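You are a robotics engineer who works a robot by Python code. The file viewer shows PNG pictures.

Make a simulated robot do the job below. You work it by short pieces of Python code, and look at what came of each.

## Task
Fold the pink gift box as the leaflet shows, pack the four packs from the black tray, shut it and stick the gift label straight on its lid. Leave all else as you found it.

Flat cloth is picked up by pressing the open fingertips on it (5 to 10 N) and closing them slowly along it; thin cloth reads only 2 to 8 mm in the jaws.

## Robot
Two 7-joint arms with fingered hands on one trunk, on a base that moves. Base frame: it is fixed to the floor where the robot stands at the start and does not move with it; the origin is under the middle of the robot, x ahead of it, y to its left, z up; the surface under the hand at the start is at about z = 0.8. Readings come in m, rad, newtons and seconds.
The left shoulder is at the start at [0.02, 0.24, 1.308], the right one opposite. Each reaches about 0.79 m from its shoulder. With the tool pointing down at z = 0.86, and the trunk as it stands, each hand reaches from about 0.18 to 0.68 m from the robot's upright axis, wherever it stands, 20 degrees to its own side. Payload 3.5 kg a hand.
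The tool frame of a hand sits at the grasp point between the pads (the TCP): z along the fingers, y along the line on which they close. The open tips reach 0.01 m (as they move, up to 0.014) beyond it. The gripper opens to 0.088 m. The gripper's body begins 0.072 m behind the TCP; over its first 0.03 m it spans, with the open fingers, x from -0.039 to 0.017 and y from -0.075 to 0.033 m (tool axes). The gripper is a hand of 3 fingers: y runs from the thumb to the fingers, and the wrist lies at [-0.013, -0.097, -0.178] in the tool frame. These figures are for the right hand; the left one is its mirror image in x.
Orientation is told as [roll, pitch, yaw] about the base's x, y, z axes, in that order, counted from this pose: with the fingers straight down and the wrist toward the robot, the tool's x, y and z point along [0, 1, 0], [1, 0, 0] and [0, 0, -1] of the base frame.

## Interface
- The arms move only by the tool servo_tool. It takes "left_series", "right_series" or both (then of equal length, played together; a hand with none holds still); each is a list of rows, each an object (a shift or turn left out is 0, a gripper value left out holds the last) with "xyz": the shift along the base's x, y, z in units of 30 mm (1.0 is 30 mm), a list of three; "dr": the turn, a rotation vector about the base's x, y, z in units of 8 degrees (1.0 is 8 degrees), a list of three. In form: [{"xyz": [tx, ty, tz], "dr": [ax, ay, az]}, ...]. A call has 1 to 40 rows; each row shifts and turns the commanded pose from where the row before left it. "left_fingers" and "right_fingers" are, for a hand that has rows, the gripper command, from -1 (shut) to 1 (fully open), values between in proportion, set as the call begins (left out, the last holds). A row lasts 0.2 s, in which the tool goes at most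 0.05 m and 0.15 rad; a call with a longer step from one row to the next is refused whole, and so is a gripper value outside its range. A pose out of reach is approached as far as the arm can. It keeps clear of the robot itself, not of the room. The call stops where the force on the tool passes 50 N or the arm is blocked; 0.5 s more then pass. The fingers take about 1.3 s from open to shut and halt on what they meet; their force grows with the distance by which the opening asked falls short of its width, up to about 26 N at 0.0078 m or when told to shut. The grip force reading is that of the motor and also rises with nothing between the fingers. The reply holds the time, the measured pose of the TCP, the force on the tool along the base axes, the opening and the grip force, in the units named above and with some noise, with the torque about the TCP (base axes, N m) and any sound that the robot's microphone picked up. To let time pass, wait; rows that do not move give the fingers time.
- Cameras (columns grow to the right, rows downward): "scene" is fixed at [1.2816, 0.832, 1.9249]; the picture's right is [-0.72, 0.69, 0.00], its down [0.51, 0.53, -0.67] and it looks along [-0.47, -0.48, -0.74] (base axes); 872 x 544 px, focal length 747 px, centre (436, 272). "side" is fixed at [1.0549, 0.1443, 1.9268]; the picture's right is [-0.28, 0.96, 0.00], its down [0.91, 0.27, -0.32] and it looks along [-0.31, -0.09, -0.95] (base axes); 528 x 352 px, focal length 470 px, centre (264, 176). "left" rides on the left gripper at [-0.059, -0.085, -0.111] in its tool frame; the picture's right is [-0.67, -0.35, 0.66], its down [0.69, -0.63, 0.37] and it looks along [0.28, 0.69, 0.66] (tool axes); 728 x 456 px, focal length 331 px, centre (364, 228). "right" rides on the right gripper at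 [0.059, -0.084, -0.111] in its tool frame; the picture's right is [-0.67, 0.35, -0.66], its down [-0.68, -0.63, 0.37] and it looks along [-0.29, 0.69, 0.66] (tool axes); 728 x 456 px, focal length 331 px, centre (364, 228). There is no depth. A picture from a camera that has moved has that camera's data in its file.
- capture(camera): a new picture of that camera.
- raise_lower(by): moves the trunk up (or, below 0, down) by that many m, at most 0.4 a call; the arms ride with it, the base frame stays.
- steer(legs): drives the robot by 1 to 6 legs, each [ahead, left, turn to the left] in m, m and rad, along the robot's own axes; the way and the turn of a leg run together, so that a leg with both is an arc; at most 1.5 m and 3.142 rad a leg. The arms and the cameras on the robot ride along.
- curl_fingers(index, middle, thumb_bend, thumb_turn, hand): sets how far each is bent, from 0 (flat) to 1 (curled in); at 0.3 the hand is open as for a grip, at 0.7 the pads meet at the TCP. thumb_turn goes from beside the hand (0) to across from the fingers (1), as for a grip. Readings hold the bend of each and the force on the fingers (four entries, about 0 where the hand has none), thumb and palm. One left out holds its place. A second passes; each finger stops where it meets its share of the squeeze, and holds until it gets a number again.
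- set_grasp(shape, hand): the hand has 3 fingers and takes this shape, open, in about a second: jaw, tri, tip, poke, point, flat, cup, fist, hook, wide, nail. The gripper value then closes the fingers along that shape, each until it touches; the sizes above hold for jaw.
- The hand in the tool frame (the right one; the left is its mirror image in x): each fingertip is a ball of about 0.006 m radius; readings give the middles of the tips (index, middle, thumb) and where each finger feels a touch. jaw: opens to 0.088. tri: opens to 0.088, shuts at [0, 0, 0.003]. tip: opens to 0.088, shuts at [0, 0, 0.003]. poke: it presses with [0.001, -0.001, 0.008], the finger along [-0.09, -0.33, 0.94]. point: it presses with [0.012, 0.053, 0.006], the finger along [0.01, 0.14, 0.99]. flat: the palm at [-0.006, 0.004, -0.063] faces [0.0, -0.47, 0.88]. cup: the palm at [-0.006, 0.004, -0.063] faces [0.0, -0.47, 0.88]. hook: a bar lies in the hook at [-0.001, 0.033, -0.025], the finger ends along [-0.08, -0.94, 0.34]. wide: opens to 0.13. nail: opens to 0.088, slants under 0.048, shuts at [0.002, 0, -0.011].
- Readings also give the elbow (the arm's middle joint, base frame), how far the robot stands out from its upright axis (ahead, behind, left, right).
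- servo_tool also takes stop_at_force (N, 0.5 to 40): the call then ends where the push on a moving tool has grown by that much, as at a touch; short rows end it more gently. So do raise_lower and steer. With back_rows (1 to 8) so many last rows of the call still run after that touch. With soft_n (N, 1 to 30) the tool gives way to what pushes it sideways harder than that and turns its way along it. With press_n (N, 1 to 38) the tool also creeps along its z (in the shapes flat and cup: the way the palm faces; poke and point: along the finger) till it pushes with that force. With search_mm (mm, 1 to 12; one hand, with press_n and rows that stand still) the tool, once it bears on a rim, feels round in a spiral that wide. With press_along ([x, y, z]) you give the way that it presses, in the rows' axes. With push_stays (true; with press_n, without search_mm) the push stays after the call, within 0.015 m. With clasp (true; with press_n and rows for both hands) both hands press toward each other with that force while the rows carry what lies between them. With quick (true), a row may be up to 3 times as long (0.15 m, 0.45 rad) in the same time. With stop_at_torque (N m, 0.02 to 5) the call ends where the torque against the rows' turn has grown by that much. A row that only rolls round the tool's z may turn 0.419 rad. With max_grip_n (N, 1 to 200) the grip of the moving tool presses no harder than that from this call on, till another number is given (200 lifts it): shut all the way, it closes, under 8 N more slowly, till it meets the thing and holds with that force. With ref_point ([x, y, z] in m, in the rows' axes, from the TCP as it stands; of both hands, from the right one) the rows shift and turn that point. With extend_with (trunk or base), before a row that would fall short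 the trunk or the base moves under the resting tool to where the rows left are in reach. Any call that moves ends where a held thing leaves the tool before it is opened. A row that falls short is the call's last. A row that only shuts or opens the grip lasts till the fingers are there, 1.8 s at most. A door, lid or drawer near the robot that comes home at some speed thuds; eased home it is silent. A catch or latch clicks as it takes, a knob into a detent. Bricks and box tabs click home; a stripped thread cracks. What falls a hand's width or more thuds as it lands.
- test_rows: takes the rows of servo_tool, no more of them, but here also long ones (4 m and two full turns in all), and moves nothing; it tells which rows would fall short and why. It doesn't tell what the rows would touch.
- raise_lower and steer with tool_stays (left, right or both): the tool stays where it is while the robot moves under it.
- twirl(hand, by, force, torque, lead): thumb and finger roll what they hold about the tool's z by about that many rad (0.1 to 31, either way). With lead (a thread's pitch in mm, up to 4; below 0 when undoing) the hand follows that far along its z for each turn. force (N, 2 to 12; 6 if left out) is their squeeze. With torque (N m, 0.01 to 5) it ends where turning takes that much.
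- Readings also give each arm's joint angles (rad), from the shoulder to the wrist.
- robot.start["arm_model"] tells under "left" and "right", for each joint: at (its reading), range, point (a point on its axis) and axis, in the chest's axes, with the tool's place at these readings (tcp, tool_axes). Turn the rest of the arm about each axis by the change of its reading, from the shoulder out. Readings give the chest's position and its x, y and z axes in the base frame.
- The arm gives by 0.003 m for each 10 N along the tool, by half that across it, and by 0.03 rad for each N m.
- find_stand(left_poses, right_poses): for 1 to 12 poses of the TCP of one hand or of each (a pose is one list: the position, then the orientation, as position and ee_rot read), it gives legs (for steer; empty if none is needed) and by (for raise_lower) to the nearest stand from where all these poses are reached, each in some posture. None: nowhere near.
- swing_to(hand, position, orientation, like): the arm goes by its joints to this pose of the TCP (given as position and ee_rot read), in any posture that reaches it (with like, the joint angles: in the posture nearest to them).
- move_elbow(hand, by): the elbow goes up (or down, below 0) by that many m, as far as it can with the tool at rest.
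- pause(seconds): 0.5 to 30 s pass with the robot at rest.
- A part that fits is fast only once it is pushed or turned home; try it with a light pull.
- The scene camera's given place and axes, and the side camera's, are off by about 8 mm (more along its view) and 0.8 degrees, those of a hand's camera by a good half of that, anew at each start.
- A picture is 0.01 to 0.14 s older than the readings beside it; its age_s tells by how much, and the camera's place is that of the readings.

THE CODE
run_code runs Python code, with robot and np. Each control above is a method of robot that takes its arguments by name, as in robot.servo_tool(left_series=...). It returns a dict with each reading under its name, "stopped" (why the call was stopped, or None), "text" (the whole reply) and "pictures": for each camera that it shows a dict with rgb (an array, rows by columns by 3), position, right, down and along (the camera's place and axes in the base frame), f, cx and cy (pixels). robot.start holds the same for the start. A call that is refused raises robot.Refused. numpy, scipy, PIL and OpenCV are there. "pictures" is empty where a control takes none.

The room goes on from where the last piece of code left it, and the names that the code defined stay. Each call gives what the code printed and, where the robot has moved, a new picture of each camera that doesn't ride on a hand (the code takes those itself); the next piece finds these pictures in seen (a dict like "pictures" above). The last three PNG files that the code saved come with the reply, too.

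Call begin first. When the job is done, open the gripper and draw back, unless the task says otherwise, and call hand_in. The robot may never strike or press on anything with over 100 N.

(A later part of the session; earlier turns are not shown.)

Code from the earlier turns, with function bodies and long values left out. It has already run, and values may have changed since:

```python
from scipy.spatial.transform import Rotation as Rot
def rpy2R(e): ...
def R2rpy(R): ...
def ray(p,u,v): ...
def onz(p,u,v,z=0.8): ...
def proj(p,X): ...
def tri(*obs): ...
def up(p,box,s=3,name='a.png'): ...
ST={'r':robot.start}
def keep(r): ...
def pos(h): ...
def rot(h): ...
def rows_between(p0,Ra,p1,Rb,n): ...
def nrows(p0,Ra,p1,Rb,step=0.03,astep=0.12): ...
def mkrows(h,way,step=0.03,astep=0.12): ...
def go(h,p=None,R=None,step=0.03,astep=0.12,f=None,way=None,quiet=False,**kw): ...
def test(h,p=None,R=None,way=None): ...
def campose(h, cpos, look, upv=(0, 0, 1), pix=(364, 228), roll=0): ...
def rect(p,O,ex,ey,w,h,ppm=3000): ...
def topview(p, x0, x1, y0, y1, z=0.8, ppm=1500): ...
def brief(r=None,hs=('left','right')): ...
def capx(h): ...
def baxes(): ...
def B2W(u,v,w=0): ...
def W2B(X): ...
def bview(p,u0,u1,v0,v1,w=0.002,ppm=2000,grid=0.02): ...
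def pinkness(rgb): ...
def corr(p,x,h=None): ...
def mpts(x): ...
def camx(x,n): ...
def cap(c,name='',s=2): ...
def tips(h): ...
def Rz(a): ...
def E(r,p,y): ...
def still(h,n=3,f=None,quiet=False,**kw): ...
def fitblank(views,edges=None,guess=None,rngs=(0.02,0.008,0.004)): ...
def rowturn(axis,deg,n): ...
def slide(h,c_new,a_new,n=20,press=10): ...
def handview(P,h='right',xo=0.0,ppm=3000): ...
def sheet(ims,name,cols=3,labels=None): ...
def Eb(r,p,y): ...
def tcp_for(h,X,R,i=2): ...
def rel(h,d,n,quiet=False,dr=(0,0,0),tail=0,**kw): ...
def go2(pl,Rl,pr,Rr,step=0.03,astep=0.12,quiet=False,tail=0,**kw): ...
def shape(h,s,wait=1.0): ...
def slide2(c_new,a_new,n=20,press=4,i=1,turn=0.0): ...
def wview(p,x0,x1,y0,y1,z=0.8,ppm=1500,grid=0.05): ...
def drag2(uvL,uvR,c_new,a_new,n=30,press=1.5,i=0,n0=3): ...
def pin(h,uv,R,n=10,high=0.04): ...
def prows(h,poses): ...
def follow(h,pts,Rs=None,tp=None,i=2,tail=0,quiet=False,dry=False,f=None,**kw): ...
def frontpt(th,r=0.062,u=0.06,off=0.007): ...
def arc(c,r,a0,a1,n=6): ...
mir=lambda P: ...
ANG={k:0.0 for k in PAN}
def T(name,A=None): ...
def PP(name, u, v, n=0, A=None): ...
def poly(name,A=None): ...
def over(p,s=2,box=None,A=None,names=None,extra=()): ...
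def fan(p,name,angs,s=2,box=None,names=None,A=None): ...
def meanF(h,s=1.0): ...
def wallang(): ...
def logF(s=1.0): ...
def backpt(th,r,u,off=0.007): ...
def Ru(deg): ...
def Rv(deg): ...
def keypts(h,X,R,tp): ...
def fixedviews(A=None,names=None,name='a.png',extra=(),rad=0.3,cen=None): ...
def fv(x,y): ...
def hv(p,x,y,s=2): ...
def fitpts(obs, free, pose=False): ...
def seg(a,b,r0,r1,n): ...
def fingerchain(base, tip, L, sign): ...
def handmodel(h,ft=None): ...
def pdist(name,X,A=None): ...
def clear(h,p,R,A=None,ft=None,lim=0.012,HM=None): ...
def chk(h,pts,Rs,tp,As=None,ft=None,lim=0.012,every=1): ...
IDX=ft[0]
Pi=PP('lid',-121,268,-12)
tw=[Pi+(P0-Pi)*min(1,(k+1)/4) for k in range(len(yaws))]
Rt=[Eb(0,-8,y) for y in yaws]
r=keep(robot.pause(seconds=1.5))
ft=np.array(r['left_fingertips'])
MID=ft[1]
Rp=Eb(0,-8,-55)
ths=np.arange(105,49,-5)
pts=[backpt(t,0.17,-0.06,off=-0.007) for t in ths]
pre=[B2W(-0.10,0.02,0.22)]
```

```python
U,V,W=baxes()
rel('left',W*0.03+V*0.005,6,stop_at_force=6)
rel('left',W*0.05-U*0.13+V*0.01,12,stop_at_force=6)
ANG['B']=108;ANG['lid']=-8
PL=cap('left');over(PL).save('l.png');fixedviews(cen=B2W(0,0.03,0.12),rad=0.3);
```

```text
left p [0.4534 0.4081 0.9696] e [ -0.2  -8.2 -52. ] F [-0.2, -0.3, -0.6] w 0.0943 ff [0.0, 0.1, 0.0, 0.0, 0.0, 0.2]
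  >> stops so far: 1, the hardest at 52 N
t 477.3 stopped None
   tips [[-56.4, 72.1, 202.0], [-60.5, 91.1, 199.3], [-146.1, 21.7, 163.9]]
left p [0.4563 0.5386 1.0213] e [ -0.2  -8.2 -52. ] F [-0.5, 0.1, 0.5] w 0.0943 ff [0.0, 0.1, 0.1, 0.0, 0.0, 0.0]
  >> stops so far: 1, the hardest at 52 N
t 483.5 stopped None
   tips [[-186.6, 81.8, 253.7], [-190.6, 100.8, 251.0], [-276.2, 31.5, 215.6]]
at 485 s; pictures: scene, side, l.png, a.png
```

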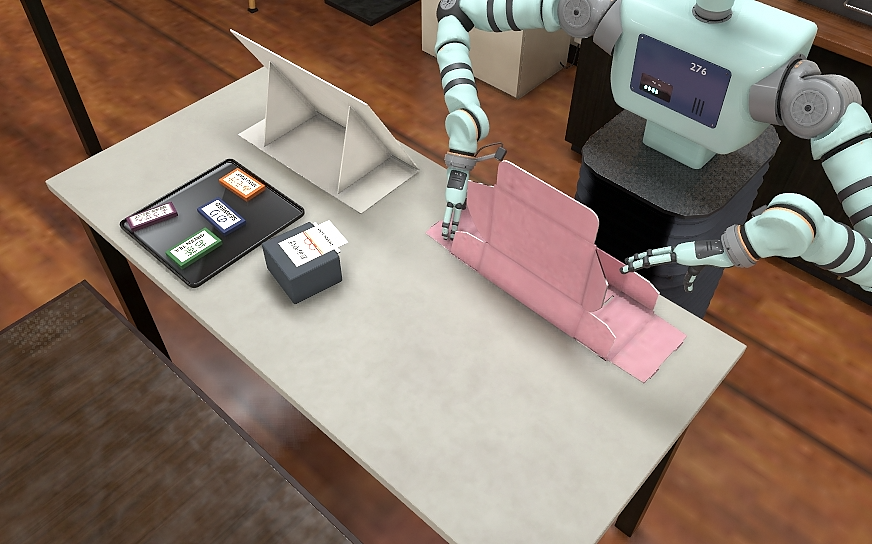

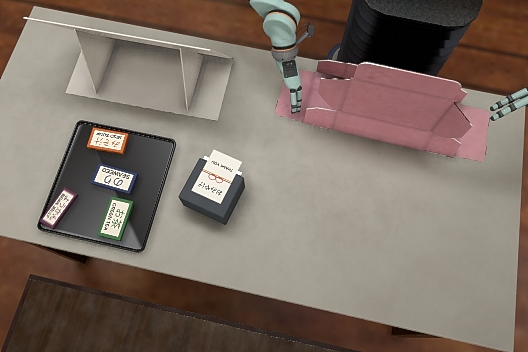

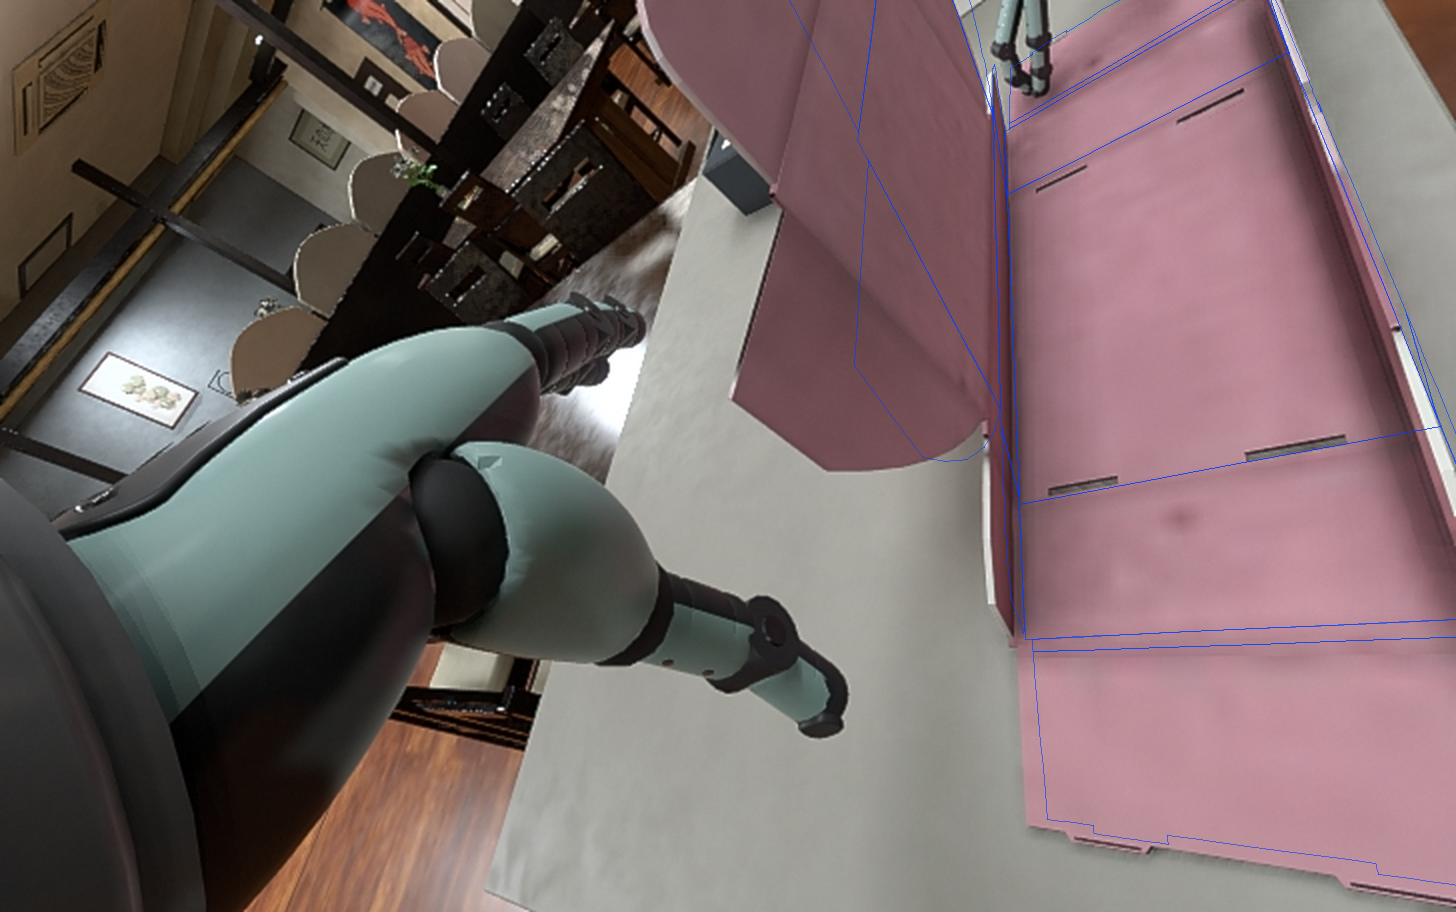

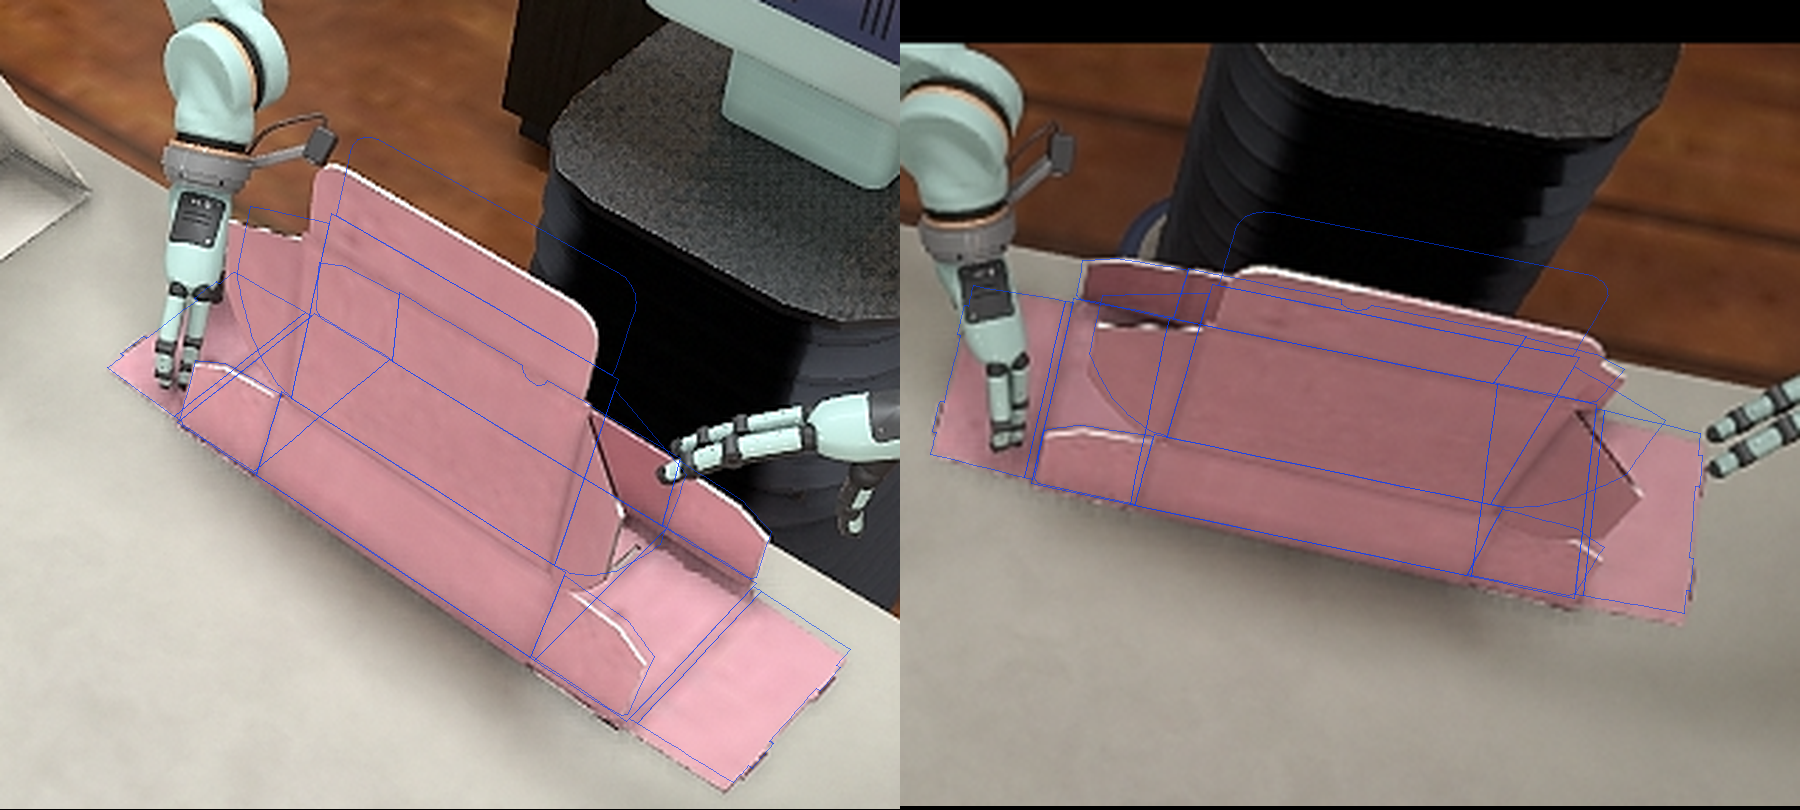

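```python
obs=[('IL',-275,73,fv(726,792)),('IL',-275,-73,fv(846,655)),('IR',275,73,fv(108,367)),('eBL',-196.5,135,fv(646,663)),('eBR',196.5,135,fv(194,365)),('lid',-112,308,fv(588,403)),('fL',-176.5,279,fv(622,516)),('fR',176.5,279,fv(230,221)),('eFL',-196.5,-135,fv(768,539)),
('fL',-176.5,279,fv(1641,494)),('lid',-112,308,fv(1578,410)),('fR',176.5,279,fv(1098,324)),('eBL',-196.5,135,fv(1602,559)),('eBR',196.5,135,fv(1044,436)),('IL',-275,73,fv(1682,625)),('IR',275,73,fv(931,453)),
('fL',-176.5,279,hv(PL,733,398)),('lid',-112,308,hv(PL,772,190)),('fL',-176.5,222,hv(PL,826,470)),('IL',-275,73,hv(PL,1029,826)),('eBL',-196.5,135,hv(PL,993,603))]
fitpts(obs,['F','B','lid','fL','fR'],pose=True)
from scipy.spatial.transform import Slerp
def sweep(h,pts,Rs,tp,A=None,ft=None,lim=0.008,start=None,ignore=()):
    # smallest clearances along the whole way, from the real start pose
    HM=handmodel(h,ft);tp=np.array(tp)
    if np.ndim(Rs)==2: Rs=[Rs]*len(pts)
    p,R=start or (pos(h),rot(h));best={}
    for k,(X,R1) in enumerate(zip(pts,Rs)):
        p1=np.array(X)-R1@tp;n=nrows(p,R,p1,R1,0.008,0.08);dv=Rot.from_matrix(R1@R.T).as_rotvec()
        Ak=A[k] if isinstance(A,list) else A
        for t in np.linspace(0,1,n+1)[1 if not isinstance(A,list) else n:]:
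            for s in clear(h,p+t*(p1-p),Rot.from_rotvec(dv*t).as_matrix()@R,Ak,lim=lim,HM=HM):
                nm,d=s.split(':');d=float(d)
                if nm not in best or d<best[nm][0]: best[nm]=(d,k)
        p,R=p1,R1
    return {k:v for k,v in best.items() if not any(i in k for i in ignore)}
def safe(h,pts,Rs,tp=(0,0,0),ignore=(),minclear=3,A=None,run=True,**kw):
    b=sweep(h,pts,Rs,tp,A=A,ignore=ignore)
    if b: print('clearance',b)
    if any(v[0]<minclear for v in b.values()): raise RuntimeError('too close')
    if not follow(h,pts,Rs,tp=tp,dry=True): raise RuntimeError('out of reach')
    if run:
        r=follow(h,pts,Rs,tp=tp,**kw)
        if 'out of reach' in r['text'] or (r['stopped'] and 'stop_at_force' not in kw): raise RuntimeError('did not get there')
        return r
fixedviews(cen=B2W(0,0.03,0.12),rad=0.3);
```

```text
{'F': 92.1, 'B': 106.7, 'lid': -16.7, 'fL': -31.0, 'fR': 2.9} [0.429  0.2828 0.8   ] 2.2762502000095592 res mm [ 0.9 -0.6  1.   2.5 -0.6  1.4  1.4  0.6 -0.1 -1.3 -0.2  2.   1.2  0.5 -0.4 -0.8  0.6  0.5  1.9  1.4 -1.  -2.9 -0.7 -0.1  1.5 -0.8  0.1 -1.5  1.6
 -1.1  0.2  1.6 -1.2 -1.1 -1.1  0.5 -0.  -1.9 -0.2 -4.2 -0.6 -1.6]
at 487 s; pictures: a.png
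```

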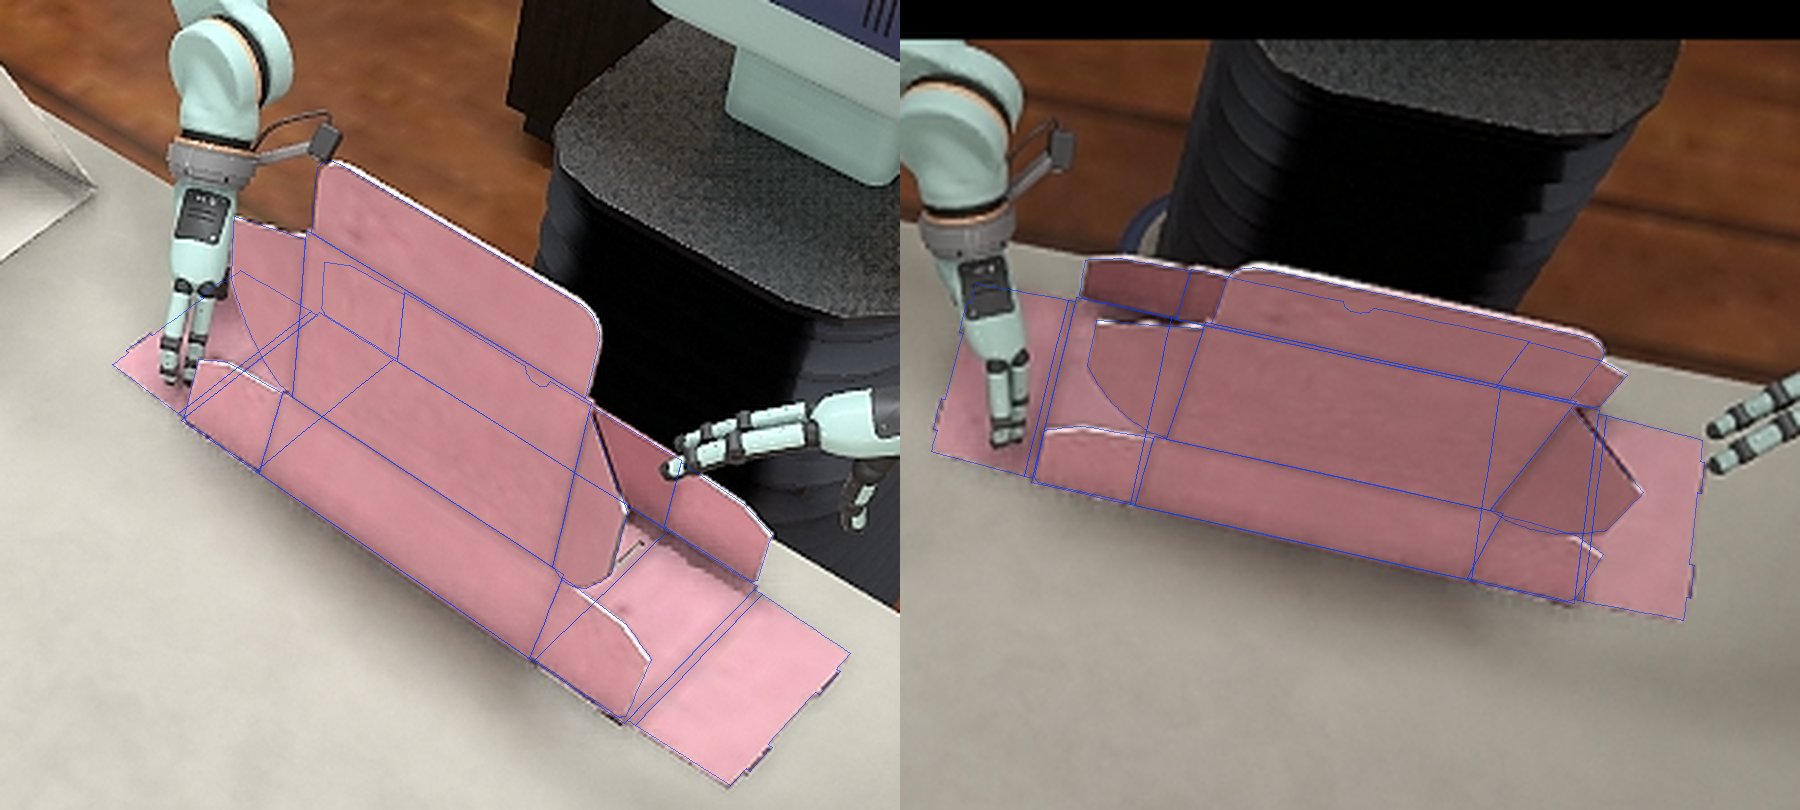

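```python
go('right',pos('right')+[0,0,0.02],quiet=True)
r=keep(robot.steer(legs=[[-0.07,0.0,0]],tool_stays='both'));print(r['robot x, y, heading'])
pin('right',(0.235,0.0),Eb(0,-2,20),n=18,high=0.03)
shape('left','point',1.5);PT=np.array(ST['r']['left_fingertips'][0]);print(ST['r']['left_fingertips'])
Rp=Eb(0,-15,-40)
way=[B2W(-0.20,0.0,0.2),B2W(-0.05,0.02,0.12),backpt(116,0.06,-0.04,off=-0.007)]
safe('left',way,Rp,tp=PT,tail=2)
ths=np.arange(111,45,-5);pts=[backpt(t,0.06,-0.04,off=-0.007) for t in ths]
print(sweep('left',pts,Rp,PT,A=[{'B':min(t,106.7)} for t in ths]))
over(cap('left')).save('l.png')
```

```text
[-0.03, 0.2924, 0.054]
right p [0.4368 0.0486 0.8092] e [-0.3 -1.5 22.3] F [-4.1, -2.4, 19.6] w 0.0777 ff [0.3, 7.6, 0.1, 0.1, 11.1, 0.0]
  >> left_mean force: [0.07, 0.17, 0.14]
  >> right_mean force: [-2.06, -1.43, 14.68]
  >> right_still pressing with: 18
  >> right_touch: [-, [-0.0086, 0.054, 0.0078], [0.0033, -0.0561, 0.0059]]
  >> stops so far: 1, the hardest at 52 N
t 496.9 stopped None
[[-0.0114, 0.0526, 0.0], [0.009, -0.0057, -0.0482], [-0.0152, 0.0263, -0.0218]]
clearance {'index-B': (8.0, 2), 'index-lid': (8.0, 2)}
8 every row is in reach
left p [0.4459 0.3666 0.8373] e [  0.1 -15.1 -37.5] F [-0.1, -0.1, 0.3] w 0.0 ff [0.0, 0.1, 0.0, 0.0, 0.0, 0.0]
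  >> left_mean force: [0.12, 0.22, -0.04]
  >> right_mean force: [-0.39, -0.62, 17.58]
  >> right_still pressing with: 18
  >> right_touch: [-, [-0.0076, 0.0528, 0.0089], [0.0029, -0.0555, 0.0055]]
  >> stops so far: 1, the hardest at 52 N
t 504.0 stopped None
   tips [[-41.9, 52.0, 51.0], [-101.0, 11.4, 83.0], [-58.8, 25.7, 65.2]]
{'index-B': (-1.0, 1), 'index-lid': (-1.0, 1)}
at 505 s; pictures: scene, side, l.png
```

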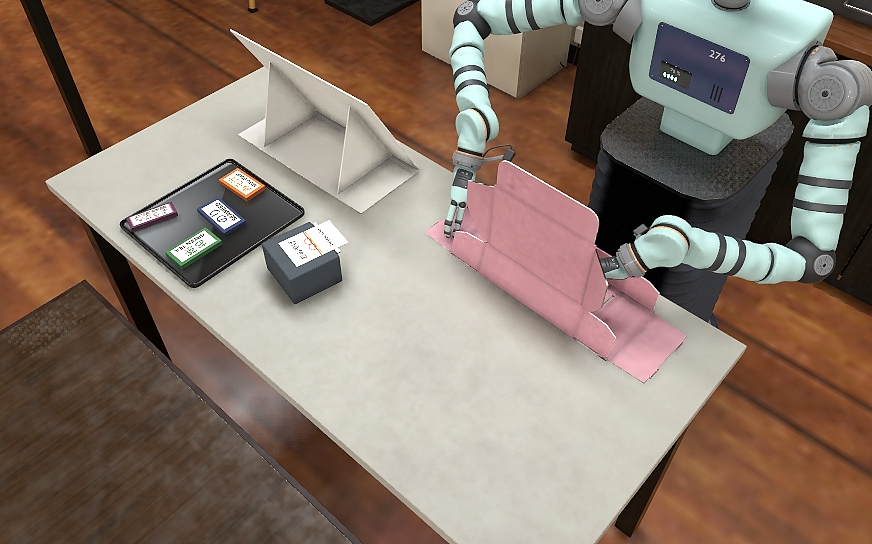

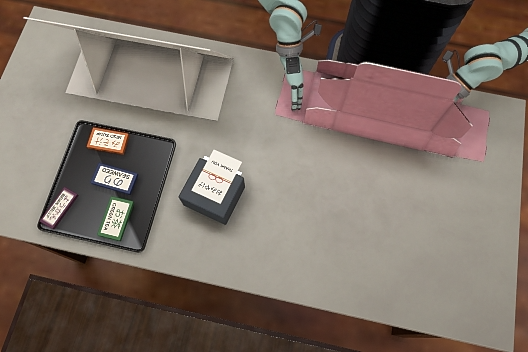

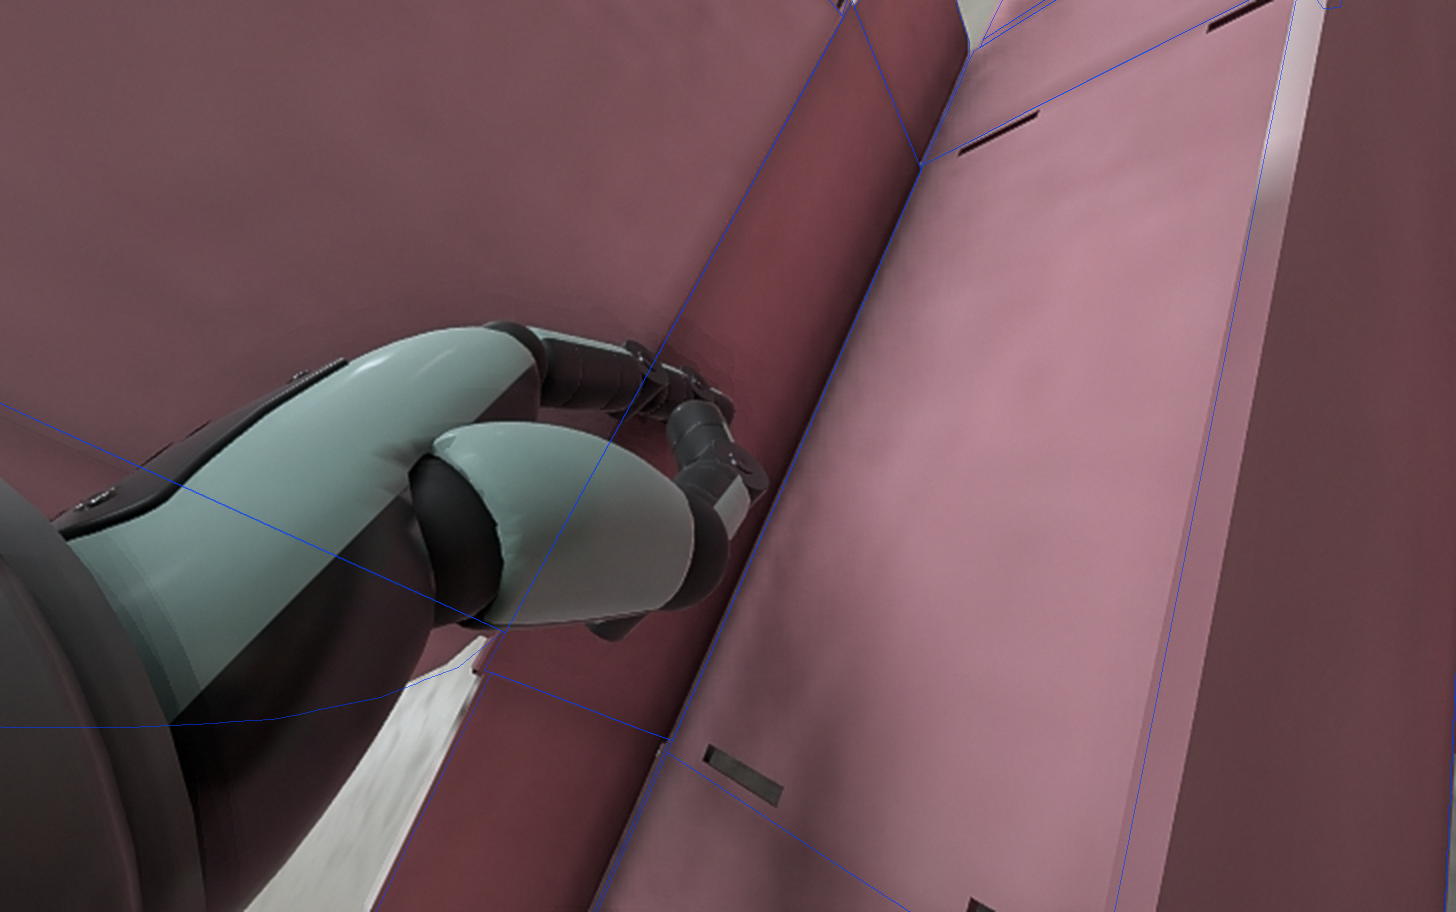

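```python
Rq=Eb(0,-2,60)
go('right',pos('right')+[0,0,0.03],quiet=True,f=1)
safe('right',[B2W(0.22,0.0,0.07),B2W(0.07,-0.01,0.06),B2W(0.07,-0.01,0.04)],[Eb(0,-2,40),Rq,Rq],quiet=True)
pin('right',(0.07,-0.01),Rq,n=18,high=0.04)
follow('left',pts[:11],Rp,tp=PT,tail=3);keep(robot.pause(seconds=2))
fixedviews(A={'B':64},cen=B2W(0,0.08,0.12),rad=0.3,name='b.png')
follow('left',pts[:10][::-1],Rp,tp=PT,tail=3,quiet=True)
ANG['B']=92;fixedviews(cen=B2W(0,0.05,0.12),rad=0.3);
```

```text
8 every row is in reach
right p [0.4226 0.2125 0.8089] e [-0.7 -2.9 62.2] F [-1.7, -1.6, 17.0] w 0.0842 ff [0.0, 12.6, 0.0, 0.0, 4.3, 0.1]
  >> left_mean force: [0.17, -0.22, -0.1]
  >> right_mean force: [-0.76, -1.06, 14.01]
  >> right_still pressing with: 18
  >> right_touch: [-, [-0.007, 0.0524, 0.0098], [0.0004, -0.0529, 0.0038]]
  >> stops so far: 1, the hardest at 52 N
t 514.0 stopped None
left p [0.4978 0.3662 0.8426] e [  0.1 -15.  -37.8] F [-0.8, -0.1, 1.1] w 0.0806 ff [0.3, 0.1, 0.0, 0.0, 0.1, 0.0]
  >> left_mean force: [-0.61, -0.09, 0.29]
  >> left_touch: [[-0.0082, 0.0581, 0.0038], -, -]
  >> right_mean force: [-2.03, -3.75, 17.2]
  >> right_still pressing with: 18
  >> right_touch: [-, [-0.0074, 0.0526, 0.0089], [0.0004, -0.0538, 0.003]]
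  >> stops so far: 1, the hardest at 52 N
t 517.8 stopped None
   tips [[-39.2, 103.6, 56.2], [-98.6, 63.4, 88.4], [-56.3, 77.4, 70.5]]
at 523 s; pictures: scene, side, b.png, a.png
```

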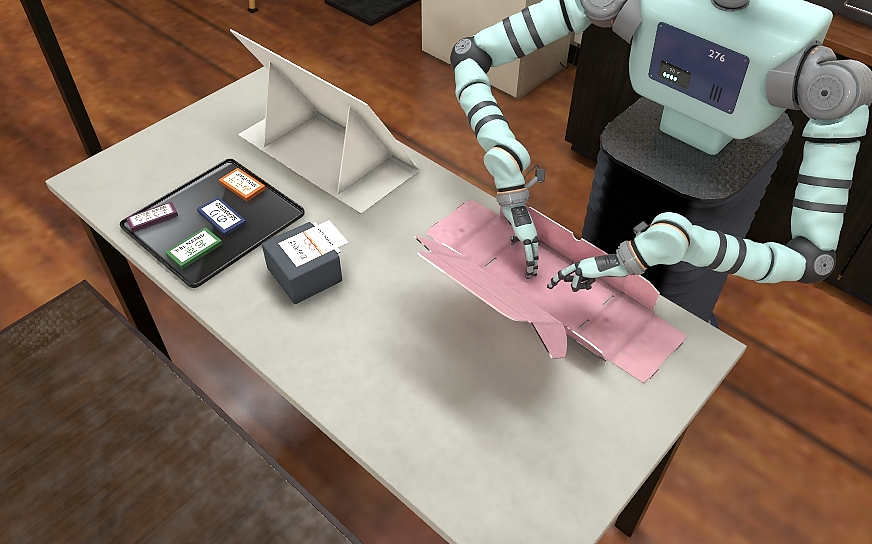

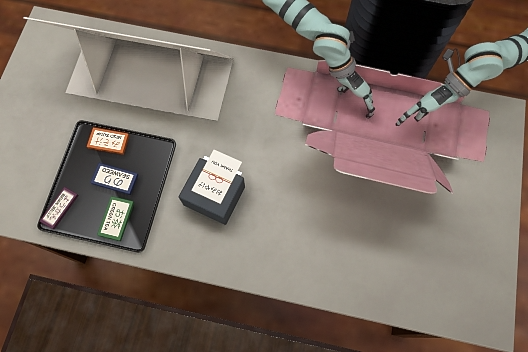

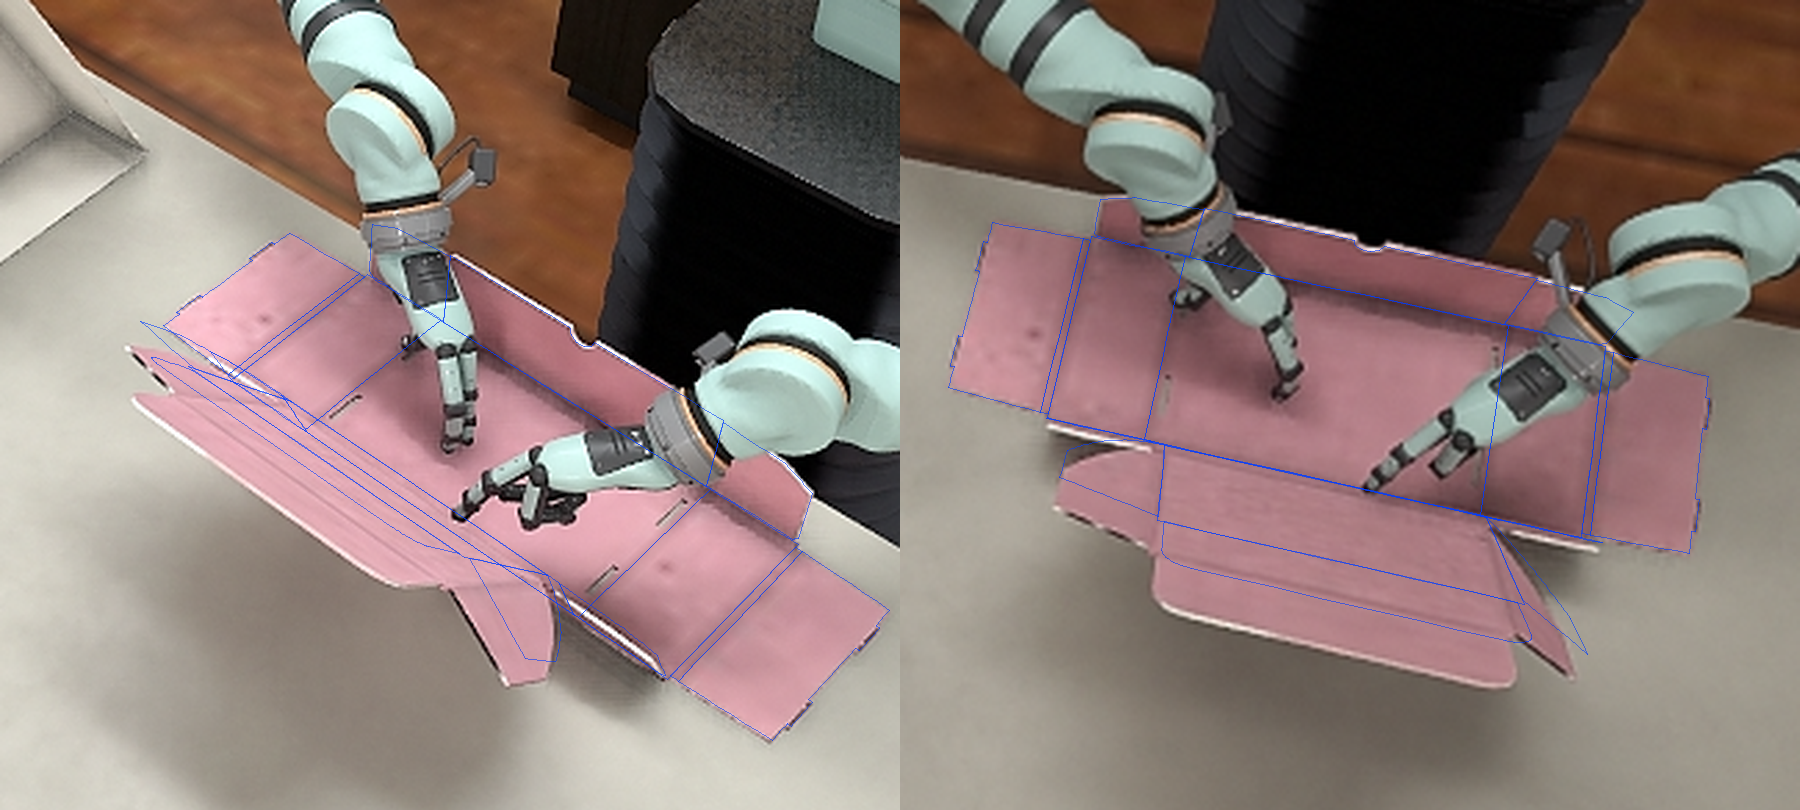

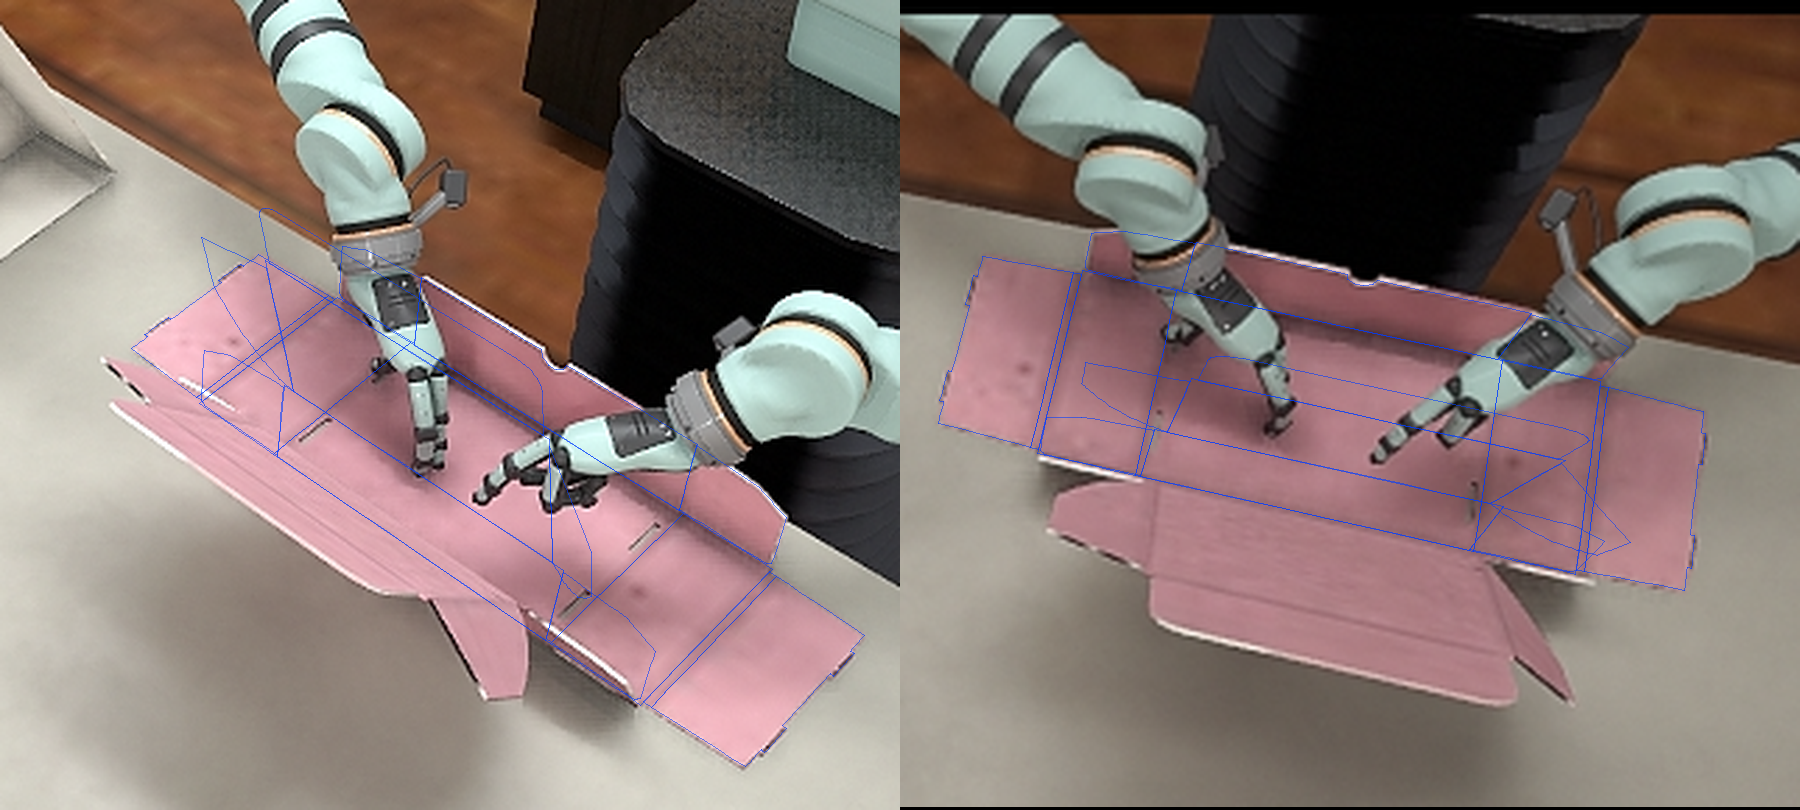

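```python
obs=[('eBL',-196.5,135,fv(632,686)),('eBR',196.5,135,fv(181,379)),('lid',-112,308,fv(428,598)),('fL',-176.5,279,fv(487,697)),('fR',176.5,279,fv(102,359)),('lid',112,308,fv(146,402)),
('fL',-176.5,279,fv(1573,702)),('lid',-112,308,fv(1514,658)),('fR',176.5,279,fv(1048,529)),('eBL',-196.5,135,fv(1592,582)),('eBR',196.5,135,fv(1039,457)),('lid',112,308,fv(1147,573))]
ANG['B']=63;fitpts(obs,['B','lid','fL','fR'])
def shoulder(h):
    r=ST['r'];C=np.array(r['chest axes']).T;return np.array(r['chest position'])+C@np.array([0.044,0.24 if h=='left' else -0.24,0.002])
def wdist(h,p,R): return np.linalg.norm(p+R@np.array([0.013 if h=='left' else -0.013,-0.097,-0.178])-shoulder(h))
FT={'point':np.array([[0.0114,0.0526,0.0],[-0.009,-0.0057,-0.048],[0.0152,0.0263,-0.0218]]),'poke':np.array([[0.0055,0.0015,0.0032],[-0.0084,-0.0028,-0.0342],[0.0062,0.02,-0.0371]]),
'long':np.array([[0.0085,0.081,-0.0205],[-0.009,-0.0057,-0.048],[0.0152,0.0263,-0.0218]])}
def ftips(h,s): return FT[s]*([1,1,1] if h=='right' else [-1,1,1])
def minclear(h,X,R,tp,A,HM,ignore=()):
    c=[(float(s.split(':')[1]),s) for s in clear(h,np.array(X)-R@tp,R,A,lim=0.03,HM=HM) if not any(s.startswith(i) for i in ignore)]
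    return min(c) if c else (30,'')
res=[]
for sh in ('long','point'):
    ft=ftips('left',sh);HM=handmodel('left',ft);HM['tip']=(HM['index'][0][-4:],HM['index'][1][-4:]);HM['index']=(HM['index'][0][:-4],HM['index'][1][:-4])
    for ro in (-40,-20,0,20):
        for pi in (-10,-25,-40,-55):
            for ya in (-90,-100,-110,-120):
                R=Ru(ro)@Eb(0,pi,ya);m=[]
                for t,tt in ((ANG['B']-4,ANG['B']),(110,110)):
                    X=backpt(t,0.055,-0.115);Rt_=Ru((t-60)*0.5)@R
                    m.append(minclear('left',X,Rt_,ft[0],{'B':tt},HM,ignore=('tip',))+(round(wdist('left',X-Rt_@ft[0],Rt_),3),))
                res.append((min(m[0][0],m[1][0]),sh,ro,pi,ya,m))
for r_ in sorted(res,key=lambda r:-r[0])[:14]:print(r_)
```

```text
{'B': 62.1, 'lid': -17.7, 'fL': -32.6, 'fR': 1.1} [0.429  0.2828 0.8   ] 2.2762502000095592 res mm [-2.3 -1.9 -2.3 -1.7 -1.2 -1.   0.2  0.7 -1.4 -1.1  1.3  0.9  1.5  1.9 -0.5 -1.1 -0.8  0.1  3.3 -0.  -1.5 -0.4 -1.1 -0.5]
(4.0, 'long', 20, -40, -120, [(4.0, 'index-fL:4', np.float64(0.715)), (4.0, 'index-eBL:4', np.float64(0.616))])
(3.0, 'long', 0, -25, -110, [(3.0, 'index-fL:3', np.float64(0.684)), (4.0, 'index-eBL:4', np.float64(0.586))])
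(2.0, 'long', -40, -10, -110, [(2.0, 'index-fL:2', np.float64(0.74)), (5.0, 'thumb-eBL:5', np.float64(0.641))])
(2.0, 'point', -40, -10, -120, [(2.0, 'palm-fL:2', np.float64(0.767)), (7.0, 'index-fL:7', np.float64(0.659))])
(1.0, 'long', 0, -25, -100, [(2.0, 'index-eBL:2', np.float64(0.651)), (1.0, 'index-eBL:1', np.float64(0.563))])
(0.0, 'long', 0, -25, -120, [(0.0, 'index-fL:0', np.float64(0.714)), (4.0, 'index-fL:4', np.float64(0.609))])
(-0.0, 'long', 20, -25, -110, [(-0.0, 'index-eBL:-0', np.float64(0.646)), (0.0, 'index-eBL:0', np.float64(0.545))])
(0.0, 'long', 20, -25, -120, [(1.0, 'index-fL:1', np.float64(0.671)), (0.0, 'index-fL:0', np.float64(0.558))])
(0.0, 'point', 0, -40, -100, [(0.0, 'index-eBL:0', np.float64(0.664)), (-0.0, 'index-fL:-0', np.float64(0.586))])
(-1.0, 'long', -20, -10, -100, [(-1.0, 'index-fL:-1', np.float64(0.67)), (-0.0, 'index-fL:-0', np.float64(0.562))])
(-1.0, 'long', -20, -25, -110, [(-1.0, 'middle-table:-1', np.float64(0.714)), (5.0, 'thumb-eBL:5', np.float64(0.626))])
(-1.0, 'long', 0, -10, -100, [(-1.0, 'index-eBL:-1', np.float64(0.624)), (-1.0, 'index-fL:-1', np.float64(0.516))])
(-1.0, 'point', -40, -25, -110, [(-1.0, 'index-fL:-1', np.float64(0.738)), (7.0, 'index-fL:7', np.float64(0.65))])
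(-1.0, 'point', -20, -40, -100, [(-1.0, 'index-fL:-1', np.float64(0.684)), (1.0, 'index-fL:1', np.float64(0.611))])
at 523 s; pictures: none, as the robot has not moved
```

```python
safe('left',[B2W(-0.05,0.03,0.10),B2W(-0.06,0.01,0.14)],Rp,tp=PT,quiet=True)
keep(robot.set_grasp(shape='jaw',hand='left'));still('left',4,f=1,quiet=True)
Rq=Eb(0,-2,-70)
safe('left',[B2W(-0.06,-0.015,0.10),B2W(-0.06,-0.015,0.04)],Rq,quiet=True)
pin('left',(-0.06,-0.015),Rq,n=18,high=0.04)
safe('right',[B2W(0.075,-0.005,0.06),B2W(0.12,0.0,0.14),B2W(0.24,0.05,0.16)],Eb(0,-10,65),ignore=('base','table','SR'),quiet=True)
keep(robot.set_grasp(shape='nail',hand='right'));still('right',6,f=-0.3,quiet=True)
keep(robot.curl_fingers(index=0.0,middle=0.0,hand='right'));r=keep(robot.pause(seconds=1.5));print(r['right_fingertips']);TH=np.array(r['right_fingertips'][2])
Rb=Eb(0,-20,72)
Bs=np.arange(58,116,4)
def hookR(B,u=139,v=185,n=-7.5): return PP('fR',u,v,n,{'B':B})
pts=[hookR(b) for b in Bs];Rs=[Ru((b-18)*0.8-5)@Rb for b in Bs]
pre=[hookR(58,230,170,-5),hookR(58,180,180,-9),hookR(58,160,183,-9),hookR(58,139,185,-8)]
print(sweep('right',pre,Rs[0],TH));print(sweep('right',pts,Rs,TH,A=[{'B':max(b,62)} for b in Bs]))
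follow('right',pre+pts,[Rs[0]]*4+Rs,tp=TH,dry=True)
```

```text
4 every row is in reach
7 every row is in reach
left p [0.4097 0.3435 0.8102] e [  0.2  -2.1 -67.2] F [-1.2, 2.7, 20.1] w 0.0815 ff [0.0, 8.6, 0.0, 0.1, 11.5, 0.0]
  >> left_mean force: [-0.05, 0.65, 14.71]
  >> left_still pressing with: 18
  >> left_touch: [-, [0.0074, 0.0525, 0.0087], [-0.0017, -0.056, 0.0047]]
  >> right_mean force: [-1.09, -2.83, 17.42]
  >> right_still pressing with: 18
  >> right_touch: [-, [-0.0068, 0.0529, 0.0097], [-0.001, -0.0549, 0.0019]]
  >> stops so far: 1, the hardest at 52 N
t 532.0 stopped None
8 every row is in reach
[[0.0104, 0.0806, -0.0209], [-0.0093, 0.0703, -0.0054], [0.0009, -0.0228, -0.0118]]
{'middle-fR': (-6.0, 1), 'middle-lid': (-6.0, 1), 'thumb-fR': (-1.0, 3)}
{'middle-lid': (-6.0, 0), 'thumb-fR': (-5.0, 1)}
24 every row is in reach
at 543 s; pictures: scene, side
```

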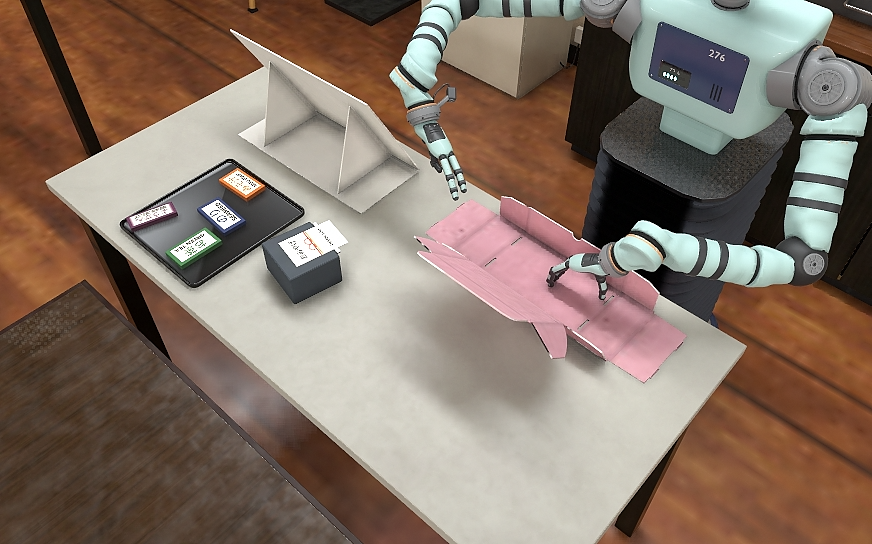

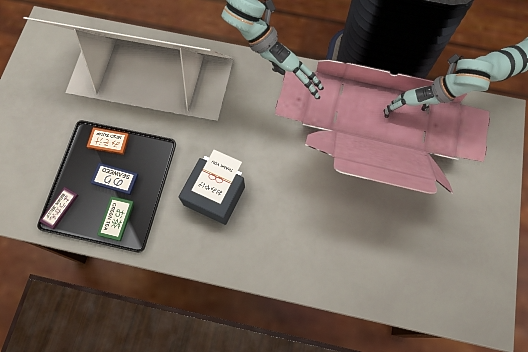

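```python
Rb=Eb(0,-26,80)
Bs=np.arange(58,116,4)
pts=[hookR(b,140,188) for b in Bs];Rs=[Ru((b-18)*0.85+0)@Rb for b in Bs]
pre=[hookR(58,230,180,-5),hookR(58,180,186,-9),hookR(58,160,187,-9),hookR(58,140,188,-8)]
print(sweep('right',pts,Rs,TH,A=[{'B':max(b,62)} for b in Bs]))
safe('right',pre,Rs[0],tp=TH,ignore=('thumb-fR',),tail=1);print(ST['r']['right_elbow'])
follow('right',pts[:12],Rs[:12],tp=TH,tail=3,stop_at_force=8);print(ST['r']['right_elbow'])
fixedviews(A={'B':100},cen=B2W(0,0.05,0.12),rad=0.3);
```

```text
{'thumb-fR': (-3.0, 4)}
clearance {'middle-lid': (8.0, 1)}
10 every row is in reach
right p [0.5855 0.1726 0.8829] e [-38.  -26.8  99.9] F [0.3, 0.0, -0.1] w 0.0887 ff [0.1, 0.0, 0.0, 0.0, 0.1, 0.0]
  >> left_still pressing with: 18
  >> left_touch: [-, [0.0084, 0.0522, 0.0088], [-0.0023, -0.0561, 0.0061]]
  >> stops so far: 1, the hardest at 52 N
t 548.0 stopped None
   tips [[52.3, 122.1, 128.2], [45.6, 139.7, 139.8], [141.4, 147.3, 80.4]]
[0.2413, -0.0788, 0.9988]
right p [0.5125 0.1689 0.91  ] e [-77.5 -16.8 114.8] F [0.2, 0.8, 1.4] w 0.0891 ff [0.0, 0.0, 0.0, 0.0, 1.0, 0.0]
  >> left_mean force: [-1.84, 1.57, 17.97]
  >> left_still pressing with: 18
  >> left_touch: [-, [0.0086, 0.053, 0.0089], [-0.003, -0.0553, 0.0058]]
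  >> right_mean force: [0.94, -0.01, -0.46]
  >> right_touch: [-, -, [0.0014, -0.0203, -0.0157]]
  >> stops so far: 1, the hardest at 52 N
t 553.2 stopped None
   tips [[53.0, 27.8, 127.9], [46.5, 34.6, 147.8], [141.6, 78.1, 104.6]]
[0.1232, -0.0864, 0.9225]
at 554 s; pictures: scene, side, a.png
```

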